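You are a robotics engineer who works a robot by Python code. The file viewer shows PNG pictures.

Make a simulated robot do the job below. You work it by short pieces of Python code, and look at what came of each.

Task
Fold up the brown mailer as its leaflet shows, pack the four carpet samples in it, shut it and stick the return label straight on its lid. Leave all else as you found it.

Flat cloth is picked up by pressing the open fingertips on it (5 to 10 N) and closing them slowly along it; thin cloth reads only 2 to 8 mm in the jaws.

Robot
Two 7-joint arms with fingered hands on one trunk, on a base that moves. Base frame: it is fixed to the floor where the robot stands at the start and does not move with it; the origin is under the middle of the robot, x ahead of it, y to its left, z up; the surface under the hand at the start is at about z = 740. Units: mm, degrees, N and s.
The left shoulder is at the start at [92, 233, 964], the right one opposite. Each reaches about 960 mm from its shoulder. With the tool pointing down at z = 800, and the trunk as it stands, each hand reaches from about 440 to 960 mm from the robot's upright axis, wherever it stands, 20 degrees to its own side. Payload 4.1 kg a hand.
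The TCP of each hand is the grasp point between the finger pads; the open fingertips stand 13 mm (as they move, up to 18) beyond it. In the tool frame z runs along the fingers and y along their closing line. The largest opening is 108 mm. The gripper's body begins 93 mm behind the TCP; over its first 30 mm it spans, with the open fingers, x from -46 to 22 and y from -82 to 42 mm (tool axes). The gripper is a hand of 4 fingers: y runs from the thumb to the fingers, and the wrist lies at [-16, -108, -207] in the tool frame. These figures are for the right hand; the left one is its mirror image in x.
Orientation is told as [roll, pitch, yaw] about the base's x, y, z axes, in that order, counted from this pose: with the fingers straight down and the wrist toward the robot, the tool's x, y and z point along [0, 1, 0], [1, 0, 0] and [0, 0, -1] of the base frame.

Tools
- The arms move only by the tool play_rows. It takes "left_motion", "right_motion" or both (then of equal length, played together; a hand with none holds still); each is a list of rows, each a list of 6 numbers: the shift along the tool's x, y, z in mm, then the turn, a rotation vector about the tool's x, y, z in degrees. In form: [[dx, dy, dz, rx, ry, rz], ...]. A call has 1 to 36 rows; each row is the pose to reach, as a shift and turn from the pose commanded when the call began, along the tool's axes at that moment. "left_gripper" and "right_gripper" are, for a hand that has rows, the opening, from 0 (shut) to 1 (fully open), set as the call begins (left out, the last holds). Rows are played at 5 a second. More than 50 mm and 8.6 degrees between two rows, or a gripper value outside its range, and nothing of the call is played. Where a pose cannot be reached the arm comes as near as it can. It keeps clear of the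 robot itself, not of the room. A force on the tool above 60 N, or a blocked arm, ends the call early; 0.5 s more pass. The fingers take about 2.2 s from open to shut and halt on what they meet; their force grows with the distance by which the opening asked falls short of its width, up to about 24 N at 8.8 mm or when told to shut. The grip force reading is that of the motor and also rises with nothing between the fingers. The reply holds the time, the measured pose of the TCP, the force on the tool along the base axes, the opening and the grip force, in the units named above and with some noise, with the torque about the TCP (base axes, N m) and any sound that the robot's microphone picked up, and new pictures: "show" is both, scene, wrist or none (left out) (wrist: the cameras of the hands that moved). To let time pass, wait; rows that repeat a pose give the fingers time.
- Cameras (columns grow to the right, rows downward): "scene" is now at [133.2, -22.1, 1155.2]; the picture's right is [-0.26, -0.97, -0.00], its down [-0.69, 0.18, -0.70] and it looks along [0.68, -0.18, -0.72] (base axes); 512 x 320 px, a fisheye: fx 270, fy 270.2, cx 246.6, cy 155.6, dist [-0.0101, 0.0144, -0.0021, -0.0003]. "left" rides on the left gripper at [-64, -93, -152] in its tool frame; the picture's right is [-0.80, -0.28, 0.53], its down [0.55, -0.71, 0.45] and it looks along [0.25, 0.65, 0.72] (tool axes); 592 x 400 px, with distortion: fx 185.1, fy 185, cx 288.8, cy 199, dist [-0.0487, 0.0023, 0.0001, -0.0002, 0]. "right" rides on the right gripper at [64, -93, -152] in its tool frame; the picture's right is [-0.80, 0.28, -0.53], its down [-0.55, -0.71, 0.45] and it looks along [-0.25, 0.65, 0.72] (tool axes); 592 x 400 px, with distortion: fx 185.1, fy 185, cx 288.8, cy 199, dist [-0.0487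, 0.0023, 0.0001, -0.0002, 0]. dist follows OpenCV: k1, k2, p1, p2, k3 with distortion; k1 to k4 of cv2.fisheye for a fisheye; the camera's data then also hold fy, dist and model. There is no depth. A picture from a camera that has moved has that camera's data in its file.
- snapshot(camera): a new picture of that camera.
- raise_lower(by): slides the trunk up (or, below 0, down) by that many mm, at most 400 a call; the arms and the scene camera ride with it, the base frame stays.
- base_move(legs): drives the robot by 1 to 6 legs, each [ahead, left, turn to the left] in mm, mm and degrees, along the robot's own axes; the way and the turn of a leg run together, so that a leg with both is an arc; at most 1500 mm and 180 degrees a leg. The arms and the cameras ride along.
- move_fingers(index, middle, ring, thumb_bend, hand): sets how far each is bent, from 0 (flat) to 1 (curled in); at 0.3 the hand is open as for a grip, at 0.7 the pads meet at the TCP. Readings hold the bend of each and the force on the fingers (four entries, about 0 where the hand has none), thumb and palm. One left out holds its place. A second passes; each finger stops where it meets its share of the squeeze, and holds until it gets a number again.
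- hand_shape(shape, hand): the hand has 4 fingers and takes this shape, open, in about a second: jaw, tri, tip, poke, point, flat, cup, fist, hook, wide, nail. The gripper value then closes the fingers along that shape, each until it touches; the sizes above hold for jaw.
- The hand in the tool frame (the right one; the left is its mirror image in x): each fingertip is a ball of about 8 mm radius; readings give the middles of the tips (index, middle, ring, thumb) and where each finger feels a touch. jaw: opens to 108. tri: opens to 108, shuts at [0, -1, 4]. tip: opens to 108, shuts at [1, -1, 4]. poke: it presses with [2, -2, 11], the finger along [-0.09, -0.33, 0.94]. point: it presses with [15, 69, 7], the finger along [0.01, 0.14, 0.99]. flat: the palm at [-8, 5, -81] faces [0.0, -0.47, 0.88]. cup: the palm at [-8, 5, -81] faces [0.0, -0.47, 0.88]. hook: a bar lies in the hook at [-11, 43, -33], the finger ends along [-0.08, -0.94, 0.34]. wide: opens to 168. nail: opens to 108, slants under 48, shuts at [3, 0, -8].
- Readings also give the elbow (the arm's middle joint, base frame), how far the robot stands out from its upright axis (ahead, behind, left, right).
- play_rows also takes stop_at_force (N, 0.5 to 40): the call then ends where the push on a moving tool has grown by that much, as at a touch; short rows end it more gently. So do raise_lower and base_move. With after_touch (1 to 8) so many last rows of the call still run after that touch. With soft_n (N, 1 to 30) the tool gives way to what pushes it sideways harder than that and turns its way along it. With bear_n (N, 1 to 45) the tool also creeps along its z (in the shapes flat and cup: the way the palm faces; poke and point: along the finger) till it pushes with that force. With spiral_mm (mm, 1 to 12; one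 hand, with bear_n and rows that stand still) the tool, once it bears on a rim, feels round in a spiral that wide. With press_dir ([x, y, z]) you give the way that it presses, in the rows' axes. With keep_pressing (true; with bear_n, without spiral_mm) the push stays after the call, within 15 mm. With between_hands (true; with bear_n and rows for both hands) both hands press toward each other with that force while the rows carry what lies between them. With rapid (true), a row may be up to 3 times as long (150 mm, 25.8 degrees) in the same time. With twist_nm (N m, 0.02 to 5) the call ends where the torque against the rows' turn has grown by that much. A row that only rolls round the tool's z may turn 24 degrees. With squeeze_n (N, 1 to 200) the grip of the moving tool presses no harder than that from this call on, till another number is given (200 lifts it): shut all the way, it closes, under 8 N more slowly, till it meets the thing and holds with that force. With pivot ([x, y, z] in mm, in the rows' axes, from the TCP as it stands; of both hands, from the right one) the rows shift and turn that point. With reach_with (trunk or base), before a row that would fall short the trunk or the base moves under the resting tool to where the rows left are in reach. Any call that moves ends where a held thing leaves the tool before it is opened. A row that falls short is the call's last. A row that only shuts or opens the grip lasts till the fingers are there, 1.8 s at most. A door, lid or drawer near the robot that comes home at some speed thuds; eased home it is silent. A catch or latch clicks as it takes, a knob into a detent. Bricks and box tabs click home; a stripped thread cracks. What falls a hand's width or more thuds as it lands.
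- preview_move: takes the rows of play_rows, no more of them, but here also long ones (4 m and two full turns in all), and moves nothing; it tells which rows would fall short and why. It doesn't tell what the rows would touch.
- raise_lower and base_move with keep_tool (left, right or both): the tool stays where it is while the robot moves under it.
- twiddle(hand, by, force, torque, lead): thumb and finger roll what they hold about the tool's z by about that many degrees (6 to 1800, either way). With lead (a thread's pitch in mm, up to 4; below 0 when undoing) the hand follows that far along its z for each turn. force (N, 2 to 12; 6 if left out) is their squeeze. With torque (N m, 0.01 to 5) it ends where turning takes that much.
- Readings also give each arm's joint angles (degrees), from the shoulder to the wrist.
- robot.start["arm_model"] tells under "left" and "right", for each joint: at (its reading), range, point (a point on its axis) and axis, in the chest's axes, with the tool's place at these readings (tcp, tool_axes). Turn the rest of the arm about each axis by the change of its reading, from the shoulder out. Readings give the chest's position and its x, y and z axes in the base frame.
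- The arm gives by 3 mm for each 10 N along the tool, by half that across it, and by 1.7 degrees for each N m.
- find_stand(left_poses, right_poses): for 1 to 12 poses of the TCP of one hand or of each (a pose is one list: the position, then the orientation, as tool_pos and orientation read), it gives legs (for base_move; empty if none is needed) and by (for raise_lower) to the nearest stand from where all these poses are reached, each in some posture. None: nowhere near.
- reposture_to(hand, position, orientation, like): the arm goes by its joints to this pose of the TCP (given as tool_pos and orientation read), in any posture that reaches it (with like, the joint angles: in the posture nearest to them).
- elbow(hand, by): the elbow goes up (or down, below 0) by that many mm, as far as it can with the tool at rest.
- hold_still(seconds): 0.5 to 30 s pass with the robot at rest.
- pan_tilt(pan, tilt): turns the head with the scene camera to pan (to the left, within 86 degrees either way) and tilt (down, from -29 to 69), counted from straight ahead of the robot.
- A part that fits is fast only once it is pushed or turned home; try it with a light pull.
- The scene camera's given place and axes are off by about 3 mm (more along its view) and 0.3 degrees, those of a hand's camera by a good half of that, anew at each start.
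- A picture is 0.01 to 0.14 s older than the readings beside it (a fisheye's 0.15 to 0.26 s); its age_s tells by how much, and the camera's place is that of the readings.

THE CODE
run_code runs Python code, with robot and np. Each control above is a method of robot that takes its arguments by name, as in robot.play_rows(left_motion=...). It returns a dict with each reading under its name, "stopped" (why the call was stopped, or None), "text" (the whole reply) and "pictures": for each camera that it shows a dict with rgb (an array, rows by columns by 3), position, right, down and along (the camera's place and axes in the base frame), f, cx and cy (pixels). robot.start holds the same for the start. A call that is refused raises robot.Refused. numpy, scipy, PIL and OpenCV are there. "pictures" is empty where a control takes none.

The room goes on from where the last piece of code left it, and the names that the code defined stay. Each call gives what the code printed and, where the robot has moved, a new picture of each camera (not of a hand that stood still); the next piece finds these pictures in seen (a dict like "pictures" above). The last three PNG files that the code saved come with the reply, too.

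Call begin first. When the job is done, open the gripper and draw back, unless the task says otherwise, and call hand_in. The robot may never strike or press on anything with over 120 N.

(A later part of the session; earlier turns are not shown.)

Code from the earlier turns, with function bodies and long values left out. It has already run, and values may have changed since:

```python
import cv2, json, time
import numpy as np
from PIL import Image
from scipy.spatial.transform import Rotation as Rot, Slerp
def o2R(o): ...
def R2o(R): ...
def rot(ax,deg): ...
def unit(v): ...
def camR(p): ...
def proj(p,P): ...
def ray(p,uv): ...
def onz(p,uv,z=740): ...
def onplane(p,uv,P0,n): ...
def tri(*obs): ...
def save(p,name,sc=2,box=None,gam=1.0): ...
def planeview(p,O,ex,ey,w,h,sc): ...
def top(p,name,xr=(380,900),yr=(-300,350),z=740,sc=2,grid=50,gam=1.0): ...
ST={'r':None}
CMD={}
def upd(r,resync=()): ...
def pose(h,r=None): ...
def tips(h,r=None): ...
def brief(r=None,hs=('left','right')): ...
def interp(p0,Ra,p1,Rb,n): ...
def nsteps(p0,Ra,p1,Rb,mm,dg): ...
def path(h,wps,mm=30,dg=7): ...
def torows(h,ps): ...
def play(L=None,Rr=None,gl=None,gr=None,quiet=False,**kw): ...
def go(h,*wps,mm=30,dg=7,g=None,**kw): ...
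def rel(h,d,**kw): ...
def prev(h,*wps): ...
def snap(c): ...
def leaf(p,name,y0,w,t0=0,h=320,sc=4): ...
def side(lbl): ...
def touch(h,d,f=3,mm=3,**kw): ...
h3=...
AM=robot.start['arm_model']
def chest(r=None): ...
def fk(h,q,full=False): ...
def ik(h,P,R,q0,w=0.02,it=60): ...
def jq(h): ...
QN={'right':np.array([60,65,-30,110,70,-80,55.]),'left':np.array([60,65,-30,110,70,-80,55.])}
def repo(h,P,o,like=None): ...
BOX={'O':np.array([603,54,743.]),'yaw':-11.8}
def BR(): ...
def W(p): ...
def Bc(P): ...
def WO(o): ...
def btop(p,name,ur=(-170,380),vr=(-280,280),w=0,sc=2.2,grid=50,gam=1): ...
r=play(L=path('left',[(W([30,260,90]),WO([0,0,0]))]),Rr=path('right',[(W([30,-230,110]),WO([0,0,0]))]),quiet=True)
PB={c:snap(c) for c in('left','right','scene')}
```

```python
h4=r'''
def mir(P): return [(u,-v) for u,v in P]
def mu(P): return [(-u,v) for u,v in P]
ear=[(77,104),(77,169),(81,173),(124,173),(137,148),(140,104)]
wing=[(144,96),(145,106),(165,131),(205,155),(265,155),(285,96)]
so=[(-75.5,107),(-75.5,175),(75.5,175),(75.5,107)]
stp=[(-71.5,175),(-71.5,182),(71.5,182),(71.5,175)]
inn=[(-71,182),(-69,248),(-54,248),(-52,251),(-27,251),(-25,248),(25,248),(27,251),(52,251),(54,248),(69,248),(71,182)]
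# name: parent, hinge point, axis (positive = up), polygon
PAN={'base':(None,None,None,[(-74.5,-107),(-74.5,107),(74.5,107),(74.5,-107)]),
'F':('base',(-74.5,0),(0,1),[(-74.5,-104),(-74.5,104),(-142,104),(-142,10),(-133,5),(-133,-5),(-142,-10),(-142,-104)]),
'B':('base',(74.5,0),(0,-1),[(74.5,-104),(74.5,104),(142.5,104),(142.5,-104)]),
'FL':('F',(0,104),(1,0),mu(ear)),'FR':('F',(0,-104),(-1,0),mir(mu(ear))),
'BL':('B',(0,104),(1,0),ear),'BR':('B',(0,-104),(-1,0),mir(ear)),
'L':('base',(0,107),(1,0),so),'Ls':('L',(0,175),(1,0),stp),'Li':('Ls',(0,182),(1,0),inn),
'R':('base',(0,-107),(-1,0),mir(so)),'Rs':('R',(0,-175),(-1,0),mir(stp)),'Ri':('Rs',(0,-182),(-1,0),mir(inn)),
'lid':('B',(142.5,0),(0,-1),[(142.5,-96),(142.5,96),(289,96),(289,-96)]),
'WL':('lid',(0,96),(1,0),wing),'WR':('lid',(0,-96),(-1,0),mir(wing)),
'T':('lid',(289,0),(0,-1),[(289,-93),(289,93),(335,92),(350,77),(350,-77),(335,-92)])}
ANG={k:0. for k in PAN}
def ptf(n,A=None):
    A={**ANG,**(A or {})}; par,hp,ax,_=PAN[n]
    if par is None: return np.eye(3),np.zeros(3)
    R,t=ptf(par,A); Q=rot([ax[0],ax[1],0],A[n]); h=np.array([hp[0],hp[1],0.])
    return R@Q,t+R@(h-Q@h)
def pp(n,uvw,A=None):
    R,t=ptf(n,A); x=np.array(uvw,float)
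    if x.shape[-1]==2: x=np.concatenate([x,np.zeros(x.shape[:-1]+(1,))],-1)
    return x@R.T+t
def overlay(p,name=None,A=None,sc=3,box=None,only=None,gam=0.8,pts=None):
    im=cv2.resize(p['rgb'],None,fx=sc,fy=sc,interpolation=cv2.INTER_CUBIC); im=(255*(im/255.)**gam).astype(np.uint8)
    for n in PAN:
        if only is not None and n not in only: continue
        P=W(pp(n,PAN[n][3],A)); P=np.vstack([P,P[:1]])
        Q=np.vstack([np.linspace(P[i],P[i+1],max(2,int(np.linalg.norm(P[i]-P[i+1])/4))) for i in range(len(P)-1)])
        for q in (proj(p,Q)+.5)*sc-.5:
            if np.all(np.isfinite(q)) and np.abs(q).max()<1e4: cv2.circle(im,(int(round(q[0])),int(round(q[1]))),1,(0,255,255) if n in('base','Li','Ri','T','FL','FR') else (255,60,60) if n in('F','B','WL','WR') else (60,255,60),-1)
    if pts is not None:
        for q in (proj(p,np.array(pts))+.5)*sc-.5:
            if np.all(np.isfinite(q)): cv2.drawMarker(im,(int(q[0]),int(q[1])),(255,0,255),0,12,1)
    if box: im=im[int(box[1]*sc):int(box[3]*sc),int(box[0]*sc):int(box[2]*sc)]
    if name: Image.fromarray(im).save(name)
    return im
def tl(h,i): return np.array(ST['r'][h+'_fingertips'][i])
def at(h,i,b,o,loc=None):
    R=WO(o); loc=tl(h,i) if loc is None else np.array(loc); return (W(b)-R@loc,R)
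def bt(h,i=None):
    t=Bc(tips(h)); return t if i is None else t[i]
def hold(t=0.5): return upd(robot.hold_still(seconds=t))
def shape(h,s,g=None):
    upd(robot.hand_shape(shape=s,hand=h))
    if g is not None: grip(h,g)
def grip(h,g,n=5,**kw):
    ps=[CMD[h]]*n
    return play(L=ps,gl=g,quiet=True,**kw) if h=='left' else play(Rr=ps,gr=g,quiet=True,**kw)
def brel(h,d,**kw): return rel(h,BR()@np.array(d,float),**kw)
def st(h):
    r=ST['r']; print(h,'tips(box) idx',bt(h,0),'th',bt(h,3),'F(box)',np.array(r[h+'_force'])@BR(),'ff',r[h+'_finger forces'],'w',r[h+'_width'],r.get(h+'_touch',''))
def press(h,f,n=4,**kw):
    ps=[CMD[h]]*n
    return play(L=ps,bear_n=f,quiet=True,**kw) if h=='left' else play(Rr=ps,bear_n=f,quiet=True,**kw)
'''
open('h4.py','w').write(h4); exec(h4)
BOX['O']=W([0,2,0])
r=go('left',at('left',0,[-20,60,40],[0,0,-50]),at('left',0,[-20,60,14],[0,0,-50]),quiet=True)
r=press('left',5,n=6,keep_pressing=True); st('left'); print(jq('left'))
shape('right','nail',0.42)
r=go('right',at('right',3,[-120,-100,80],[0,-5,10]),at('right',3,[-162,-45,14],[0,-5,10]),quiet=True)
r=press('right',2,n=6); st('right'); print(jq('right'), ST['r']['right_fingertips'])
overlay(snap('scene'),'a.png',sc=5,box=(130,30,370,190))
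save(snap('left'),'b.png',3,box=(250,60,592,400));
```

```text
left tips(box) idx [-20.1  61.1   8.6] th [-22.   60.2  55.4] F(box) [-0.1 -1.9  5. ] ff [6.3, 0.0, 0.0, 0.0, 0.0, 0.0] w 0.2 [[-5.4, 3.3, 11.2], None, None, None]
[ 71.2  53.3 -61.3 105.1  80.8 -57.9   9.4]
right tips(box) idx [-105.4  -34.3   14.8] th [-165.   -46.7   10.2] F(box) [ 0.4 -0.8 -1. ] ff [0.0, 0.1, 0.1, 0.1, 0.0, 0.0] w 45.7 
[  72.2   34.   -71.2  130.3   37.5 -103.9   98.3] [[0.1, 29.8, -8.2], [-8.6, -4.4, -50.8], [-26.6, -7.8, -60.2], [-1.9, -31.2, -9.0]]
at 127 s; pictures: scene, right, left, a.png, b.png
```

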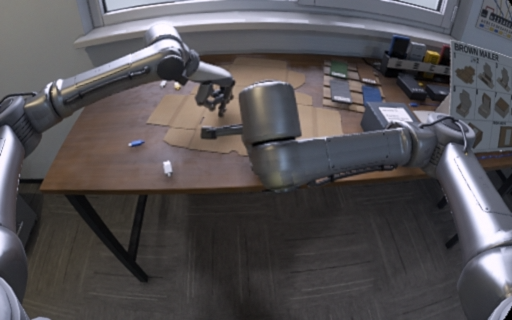

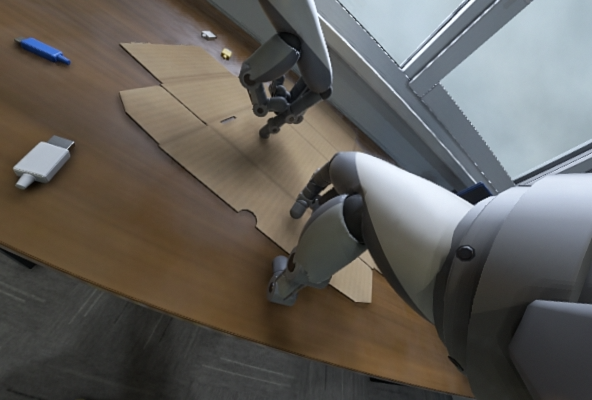

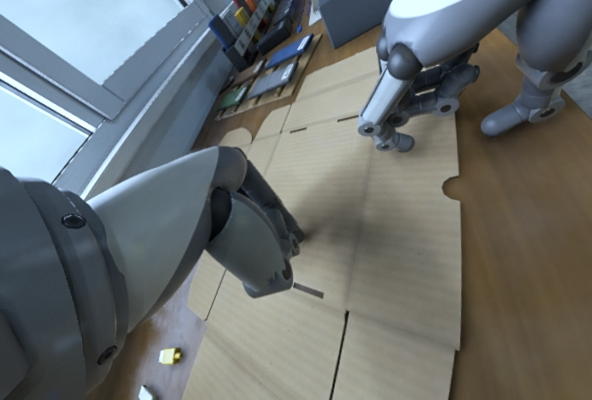

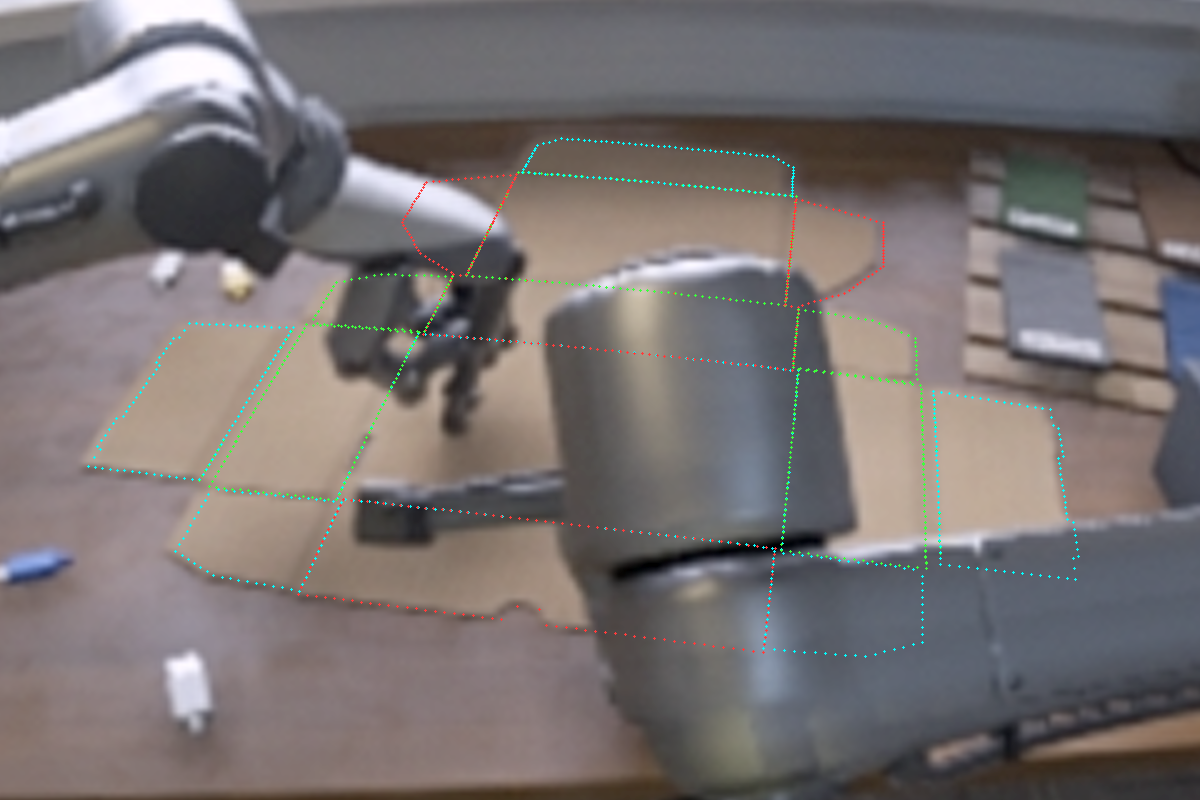

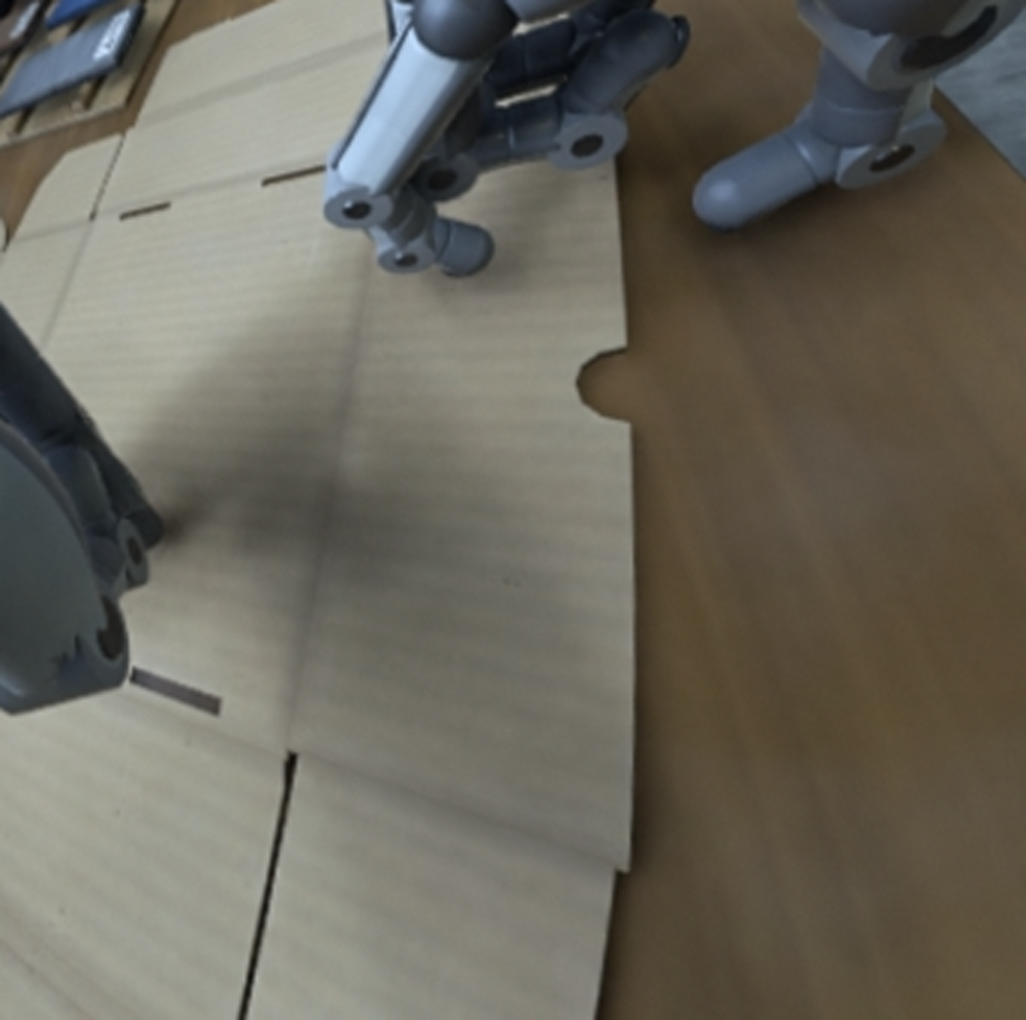

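```python
r=touch('right',[0,0,-8],f=2,mm=1.5); st('right')
r=press('right',2.5,n=4); st('right'); print(r['right_fingertips'])
ims=[]
for k in range(4):
    r=brel('right',[6,0,0],mm=2,bear_n=2.5,quiet=True); st('right')
    ims.append(save(snap('left'),'a.png',4,box=(420,60,592,220)))
Image.fromarray(np.vstack([np.hstack(ims[:2]),np.hstack(ims[2:])])).save('a.png'); st('left')
```

```text
t=128.5 STOP:stopped in row 6 (right hand): the force on the tool changed by as much as was asked; the commanded pose now lies on the row's line, as far along as the tool got
  right [464.7, 43.7, 743.1] [-0.1, -5.0, -1.9] F [-0.2, 0.3, 1.8] w 45.7 g 0.1 ff [0.0, 0.0, 0.0, 0.0, 1.4, 0.0]
   > left_touch: [[-3.9, 5.5, 12.1], -, -, -]
   > right_touch: [-, -, -, [2.6, -28.1, 0.1]]
   > right joints allow a turn about the tool's z of: [60.0, -210.0]
   > stops so far: 3
   > stopped in row 6 (right hand): the force on the tool changed by as much as was asked; the commanded pose now lies on the row's line, as far along as the tool got
right tips(box) idx [-104.8  -35.3   10.9] th [-164.7  -46.4    6.2] F(box) [-0.3  0.3  1.8] ff [0.0, 0.0, 0.0, 0.0, 1.4, 0.0] w 45.7 [None, None, None, [2.6, -28.1, 0.1]]
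right tips(box) idx [-104.7  -35.3   11.3] th [-164.2  -47.3    7. ] F(box) [-0.2  0.6  1.8] ff [0.0, 0.1, 0.1, 0.0, 2.8, 0.0] w 45.6 [None, None, None, [2.6, -27.9, 1.7]]
[[0.1, 29.8, -8.2], [-8.6, -4.4, -50.8], [-26.6, -7.8, -60.2], [-1.5, -31.0, -9.1]]
right tips(box) idx [-98.4 -35.3  11.3] th [-157.9  -47.3    7. ] F(box) [-0.1 -0.   0.6] ff [0.0, 0.0, 0.0, 0.0, 1.1, 0.1] w 46.7 [None, None, None, [3.3, -27.8, 1.1]]
right tips(box) idx [-93.5 -35.6   9.5] th [-153.   -47.6    5.2] F(box) [-1.1 -0.6  3.6] ff [0.0, 0.1, 0.0, 0.0, 3.9, 0.1] w 47.2 [None, None, None, [3.2, -28.2, 1.1]]
right tips(box) idx [-87.6 -35.4  10. ] th [-147.1  -47.4    5.7] F(box) [-0.3 -0.6  1.2] ff [0.1, 0.1, 0.0, 0.1, 2.1, 0.0] w 45.6 [None, None, None, [1.4, -27.7, 0.4]]
right tips(box) idx [-81.1 -34.4  11. ] th [-143.5  -47.5    7. ] F(box) [-3.5 -0.2  3.1] ff [0.0, 0.1, 0.0, 0.1, 5.0, 0.0] w 46.8 [None, None, None, [-1.9, -30.8, -0.2]]
left tips(box) idx [-13.5  57.9   8.2] th [-22.3  61.8  57.9] F(box) [0.6 0.2 6.8] ff [5.6, 0.1, 0.0, 0.0, 0.0, 0.0] w 0.2 [[-4.1, 10.0, 13.3], None, None, None]
at 134 s; pictures: scene, right, a.png
```

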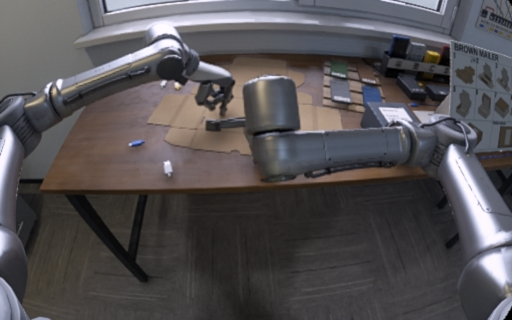

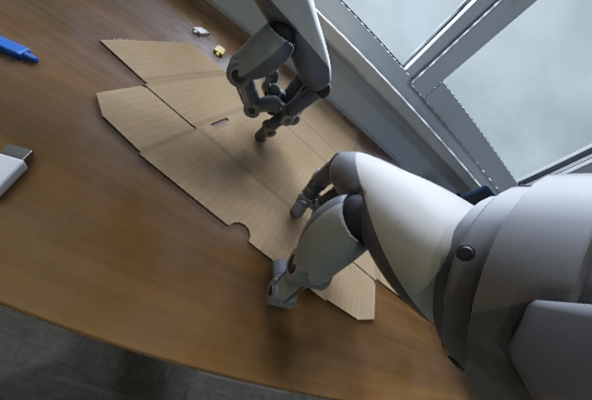

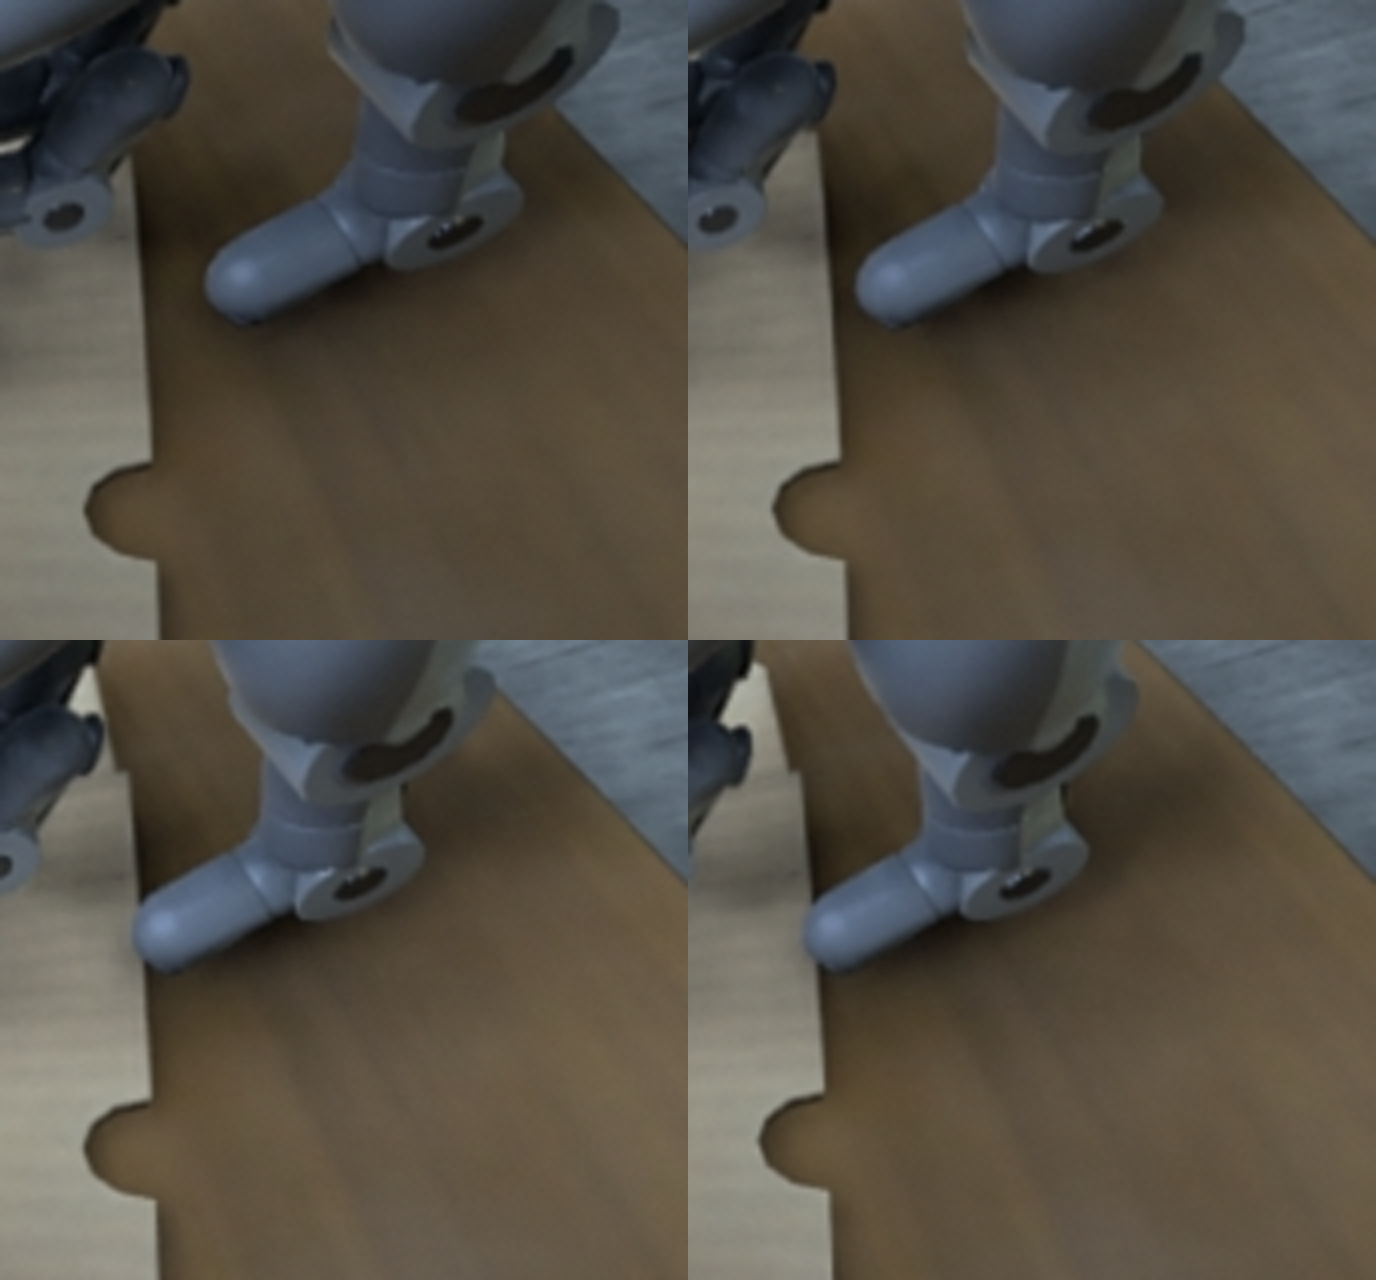

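```python
ims=[]
for d in [[0.5,0,3],[0.5,0,4]]:
    r=brel('right',d,mm=1.5,quiet=True); st('right')
    ims.append(save(snap('left'),'a.png',4,box=(420,40,592,260)))
Image.fromarray(np.hstack(ims)).save('a.png'); st('left')
```

```text
right tips(box) idx [-81.4 -35.8  12.7] th [-139.9  -46.6    8.1] F(box) [-2.6 -1.3 -0.3] ff [0.0, 0.0, 0.0, 0.0, 2.6, 0.0] w 45.4 [None, None, None, [-7.1, -24.9, -1.9]]
right tips(box) idx [-81.5 -35.6  15.8] th [-138.8  -46.5   12. ] F(box) [-0.3 -0.4 -0.2] ff [0.1, 0.0, 0.0, 0.1, 0.0, 0.1] w 44.3 
left tips(box) idx [-15.   57.7   7.6] th [-21.3  59.5  57. ] F(box) [ 1.5 -0.6  4.3] ff [4.3, 0.0, 0.0, 0.0, 0.0, 0.1] w 0.2 [[-5.8, 8.4, 11.3], None, None, None]
at 136 s; pictures: scene, right, a.png
```

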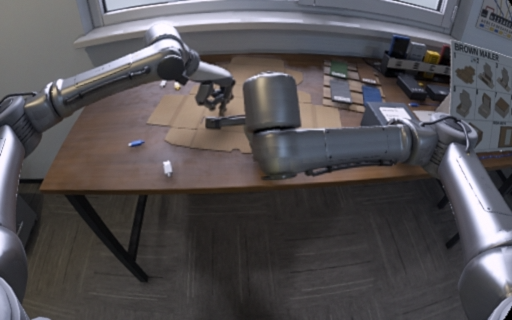

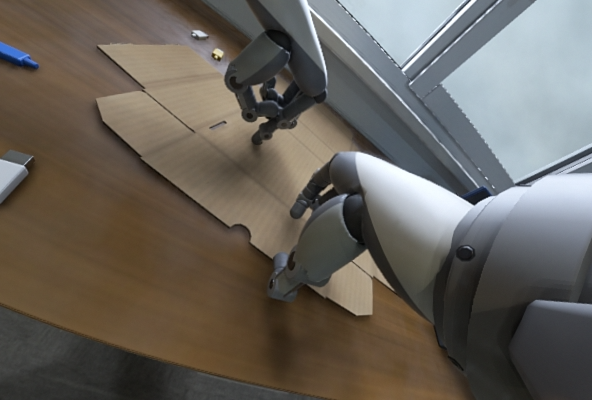

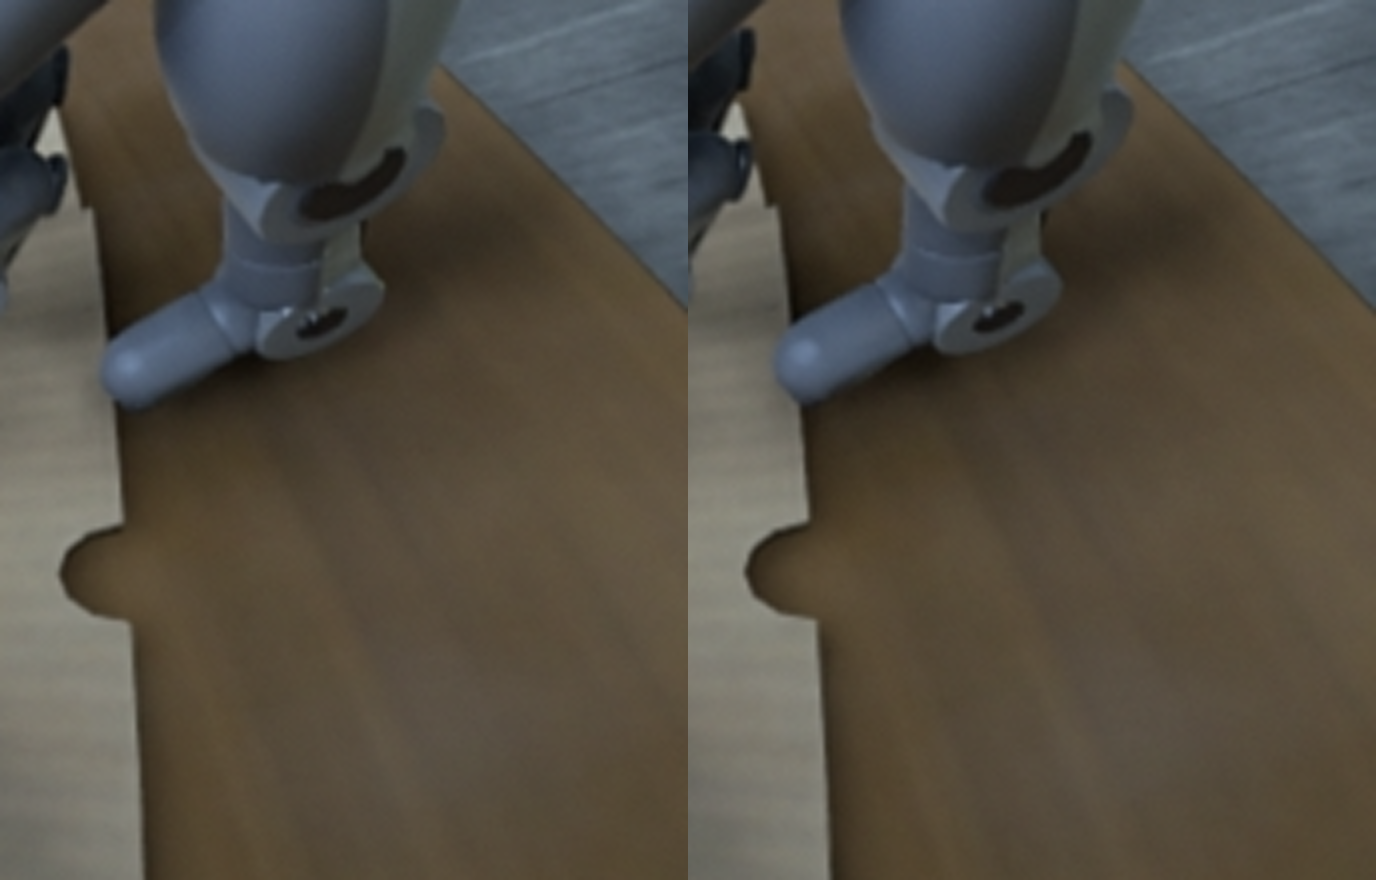

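```python
brel('right',[-12,0,25],quiet=True)
brel('left',[0,0,20],quiet=True)
# right thumb close to the left camera
p=snap('left'); tgt=p['position']+ray(p,(430,170))*75
R=WO([0,-5,10]); print(Bc(tgt),Bc(p['position']))
r=go('right',(tgt-R@tl('right',3)+BR()@[0,-60,0],R),quiet=True); hold()
p=snap('left'); save(p,'a.png',3)
btop(snap('right'),'b.png',ur=(-170,100),vr=(-200,280),sc=2.5);
```

```text
[-125.2   48.1  119.7] [-124.7   89.8  182. ]
at 140 s; pictures: scene, right, left, a.png, b.png
```

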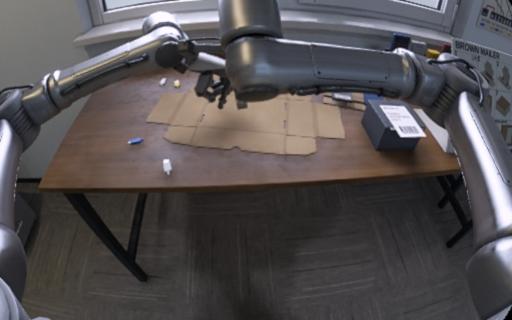

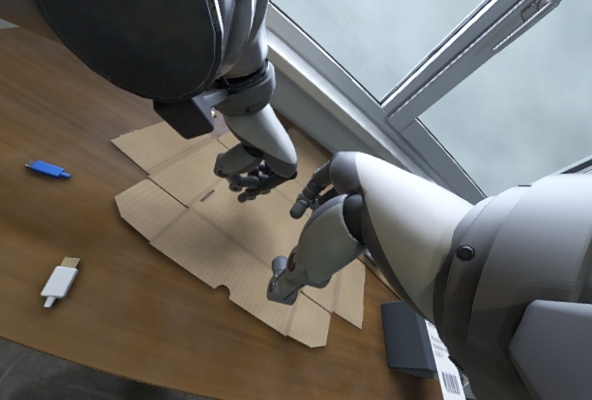

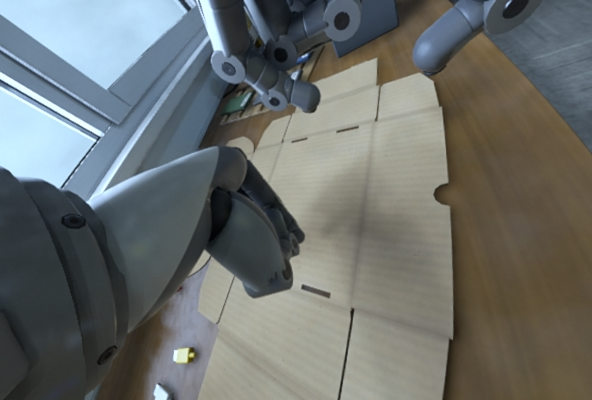

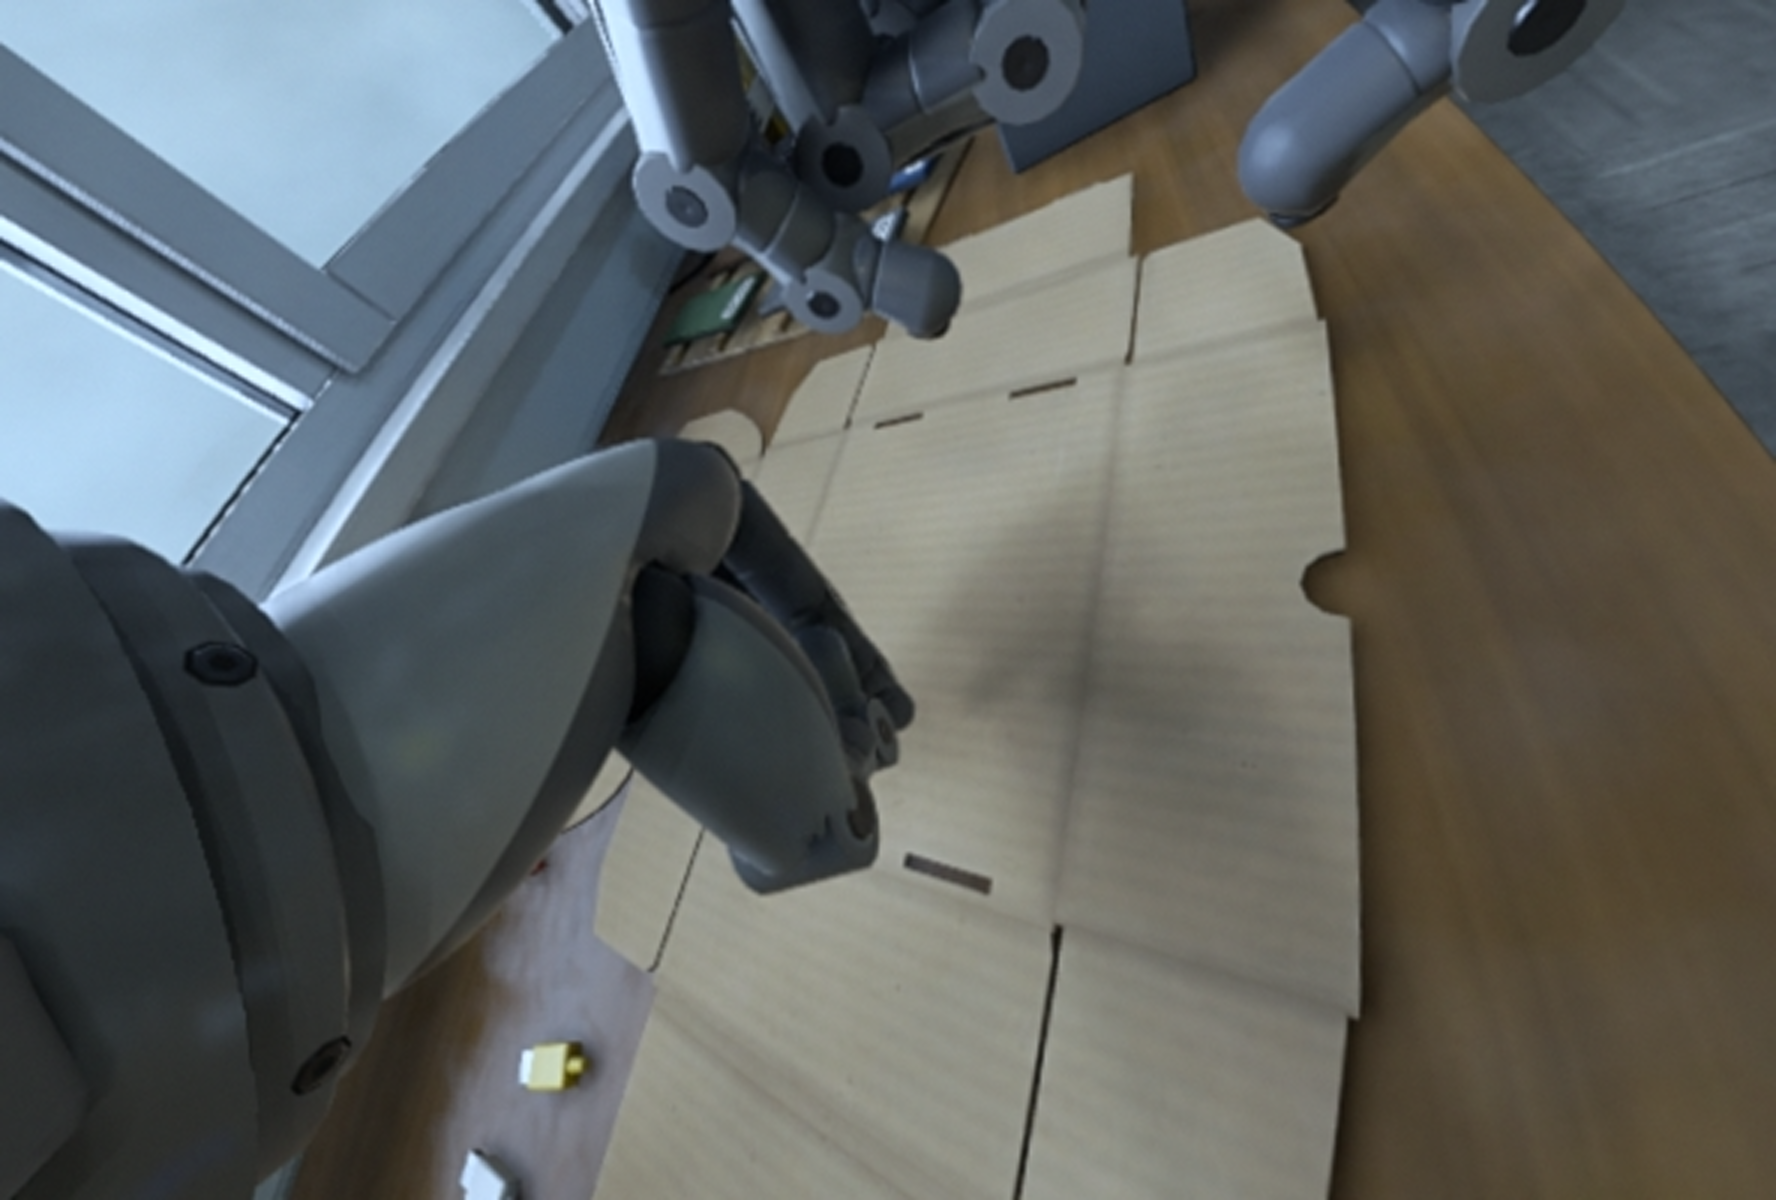

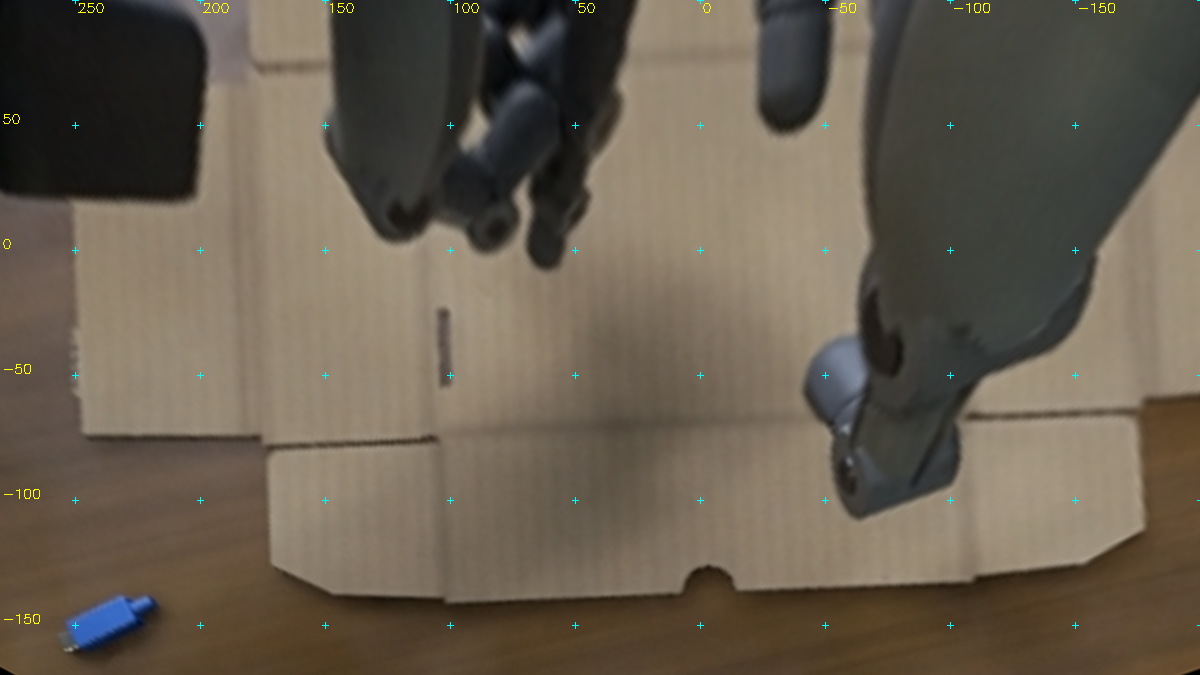

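```python
def setbox(du,dv,dyaw):
    BOX['O']=W([du,dv,0]); BOX['yaw']+=dyaw; print(BOX)
setbox(5.0,1.9,2.3)
go('right',at('right',3,[-170,-60,60],[0,-5,10]),quiet=True)
go('left',(W([10,30,50]),WO([0,0,-80])),quiet=True)
shape('left','jaw',1.0)
go('left',(W([20,10,20]),WO([0,0,-80])),quiet=True)
r=touch('left',[0,0,-12],f=3,mm=2)
r=press('left',10,n=5,keep_pressing=True); st('left'); print(bt('left'))
go('right',at('right',3,[-156,-35,12],[0,-3,0]),quiet=True)
r=touch('right',[0,0,-9],f=1.5,mm=1.5); st('right')
save(snap('left'),'a.png',3,box=(250,60,592,400));
```

```text
{'O': array([608.7,  56.8, 743. ]), 'yaw': -9.5}
t=146.5 STOP:stopped in row 6 (left hand): the force on the tool changed by as much as was asked; the commanded pose now lies on the row's line, as far along as the tool got
  left [629.4, 62.2, 755.5] [0.0, 0.1, -89.5] F [0.3, -1.2, 1.1] w 102.5 g 0.1 ff [0.0, 0.9, 0.0, 0.1, 0.0, 0.0]
   > left_touch: [-, [11.1, 63.7, 12.9], -, -]
   > left joints allow a turn about the tool's z of: [50.0, -90.0]
   > stops so far: 3
   > stopped in row 6 (left hand): the force on the tool changed by as much as was asked; the commanded pose now lies on the row's line, as far along as the tool got
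left tips(box) idx [ 19.7 -52.2  10. ] th [14.7 70.5  9.7] F(box) [-0.8  1.8 10.9] ff [0.0, 10.6, 0.0, 0.0, 0.1, 0.1] w 102.3 [None, [10.9, 64.4, 12.2], None, None]
[[ 19.7 -52.2  10. ]
 [ 38.1 -50.    9.3]
 [ 57.  -47.3  14.3]
 [ 14.7  70.5   9.7]]
t=150.3 STOP:stopped in row 6 (right hand): the force on the tool changed by as much as was asked; the commanded pose now lies on the row's line, as far along as the tool got
  right [481.3, 41.6, 743.0] [-0.2, -3.3, -9.4] F [0.2, 0.3, -0.5] w 45.8 g 0.1 ff [0.0, 0.0, 0.0, 0.1, 0.1, 0.0]
   > left_touch: [-, [10.6, 64.4, 12.9], -, -]
   > right joints allow a turn about the tool's z of: [60.0, -190.0]
   > stops so far: 3
   > stopped in row 6 (right hand): the force on the tool changed by as much as was asked; the commanded pose now lies on the row's line, as far along as the tool got
right tips(box) idx [-93.9 -35.8   9.9] th [-154.7  -37.     6.3] F(box) [ 0.1  0.3 -0.5] ff [0.0, 0.0, 0.0, 0.1, 0.1, 0.0] w 45.8
at 150 s; pictures: scene, right, left, a.png
```

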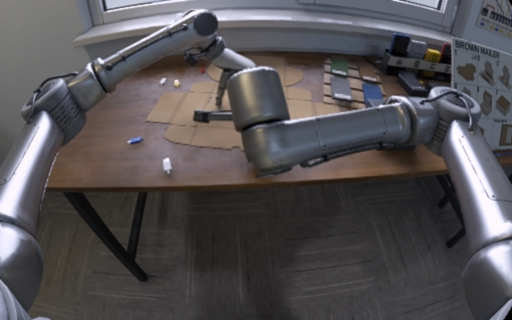

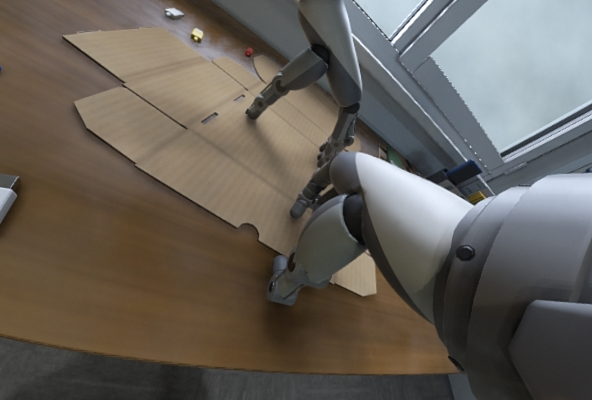

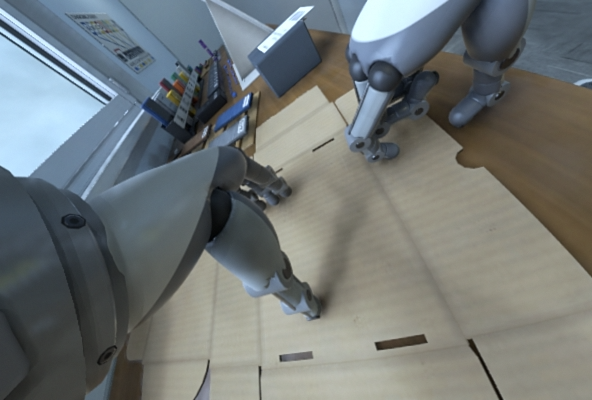

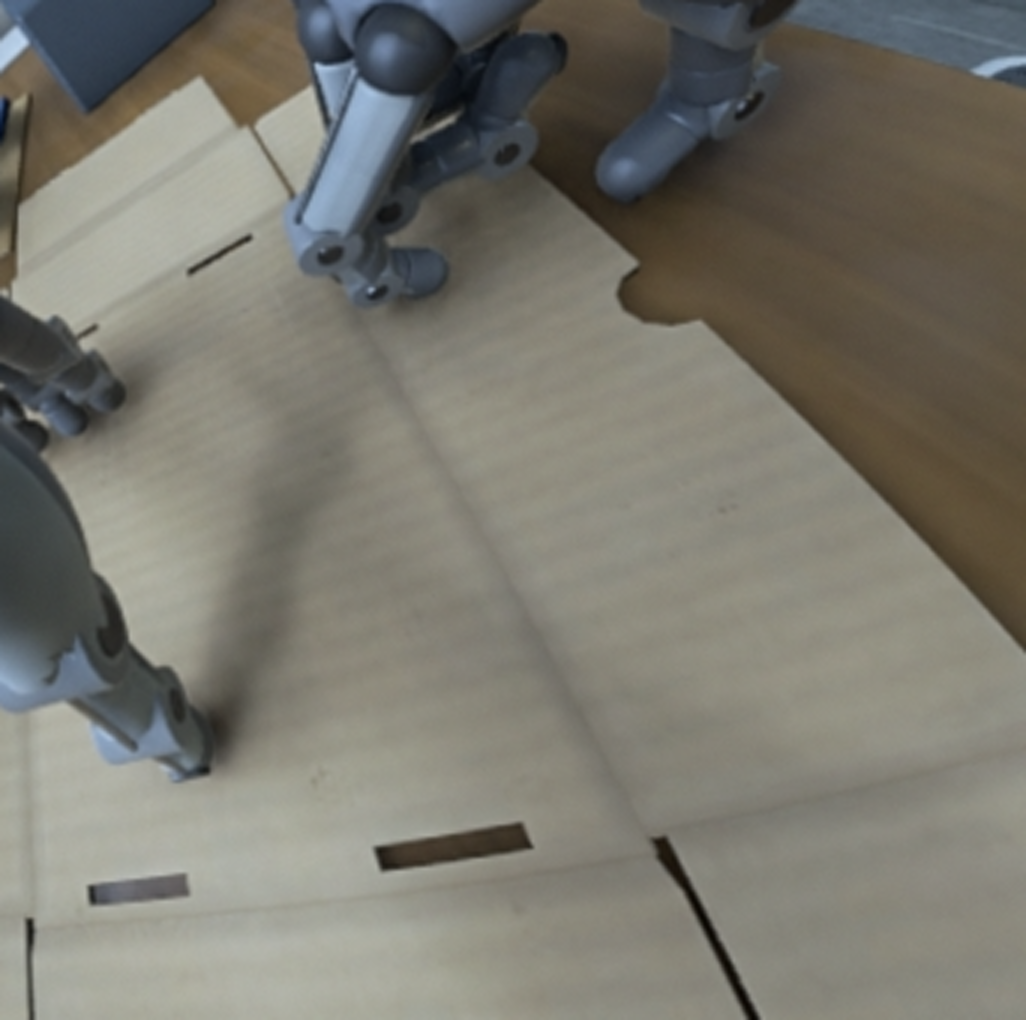

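```python
go('left',(None,WO([0,-1.6,-80])),quiet=True)
r=press('left',12,n=5,keep_pressing=True); st('left')
go('right',at('right',3,[-153,-35,7.0],[0,-8,0]),quiet=True); st('right')
r=go('right',(CMD['right'][0]+BR()@[14,0,0],None),mm=1.5,stop_at_force=3,quiet=True); st('right')
ims=[save(snap('left'),'a.png',4,box=(400,60,560,220))]
for d in [[1.2,0,2.5],[1.2,0,2.5],[1,0,3]]:
    r=brel('right',d,mm=1.5,quiet=True); st('right')
    ims.append(save(snap('left'),'a.png',4,box=(400,60,560,220)))
Image.fromarray(np.vstack([np.hstack(ims[:2]),np.hstack(ims[2:])])).save('a.png'); st('left')
```

```text
left tips(box) idx [ 19.2 -51.9  10.4] th [15.3 71.6 10. ] F(box) [-0.5  1.5 10.9] ff [0.0, 10.5, 0.0, 0.0, 0.6, 0.1] w 102.1 [None, [11.2, 64.0, 13.6], None, [7.0, -60.9, 9.4]]
right tips(box) idx [-93.9 -31.9  14.9] th [-154.3  -33.1    6.5] F(box) [-0.4  1.  -0.8] ff [0.0, 0.1, 0.1, 0.0, 0.0, 0.0] w 45.8 
t=156.0 STOP:stopped in row 10 (right hand): the force on the tool changed by as much as was asked; the commanded pose now lies on the row's line, as far along as the tool got
  right [491.0, 43.4, 745.5] [0.3, -7.8, -9.4] F [-3.2, 0.0, -1.5] w 47.1 g 0.1 ff [0.0, 0.0, 0.0, 0.1, 2.7, 0.0]
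   > left_touch: [-, [12.5, 64.2, 13.5], -, [3.9, -64.2, 10.1]]
   > right_touch: [-, -, -, [-6.7, -27.9, -1.0]]
   > right joints allow a turn about the tool's z of: [60.0, -190.0]
   > stops so far: 3
   > stopped in row 10 (right hand): the force on the tool changed by as much as was asked; the commanded pose now lies on the row's line, as far along as the tool got
right tips(box) idx [-85.5 -32.5  14.7] th [-146.8  -34.3    6.3] F(box) [-3.2 -0.5 -1.5] ff [0.0, 0.0, 0.0, 0.1, 2.7, 0.0] w 47.1 [None, None, None, [-6.7, -27.9, -1.0]]
right tips(box) idx [-84.6 -33.3  16.1] th [-145.9  -35.1    7.8] F(box) [-3.7 -0.8  0.2] ff [0.0, 0.0, 0.0, 0.1, 4.4, 0.0] w 47.1 [None, None, None, [-6.6, -27.7, -1.5]]
right tips(box) idx [-83.  -32.8  19. ] th [-143.6  -35.4   10.3] F(box) [-6.8 -0.  -1. ] ff [0.0, 0.0, 0.0, 0.0, 7.0, 0.0] w 47.5 [None, None, None, [-7.1, -27.3, 0.4]]
right tips(box) idx [-83.  -32.8  20.1] th [-143.4  -34.    12.2] F(box) [-8.3  0.8 -0.7] ff [0.1, 0.0, 0.0, 0.1, 8.4, 0.0] w 46.4 [None, None, None, [-7.0, -25.7, -1.3]]
left tips(box) idx [ 22.5 -51.9   8.5] th [18.6 67.9  7.8] F(box) [ 2.  -0.4 13. ] ff [0.0, 9.0, 0.0, 0.0, 3.4, 0.0] w 99.8 [None, [11.4, 64.6, 12.8], None, [4.6, -63.7, 9.5]]
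at 161 s; pictures: scene, right, left, a.png
```

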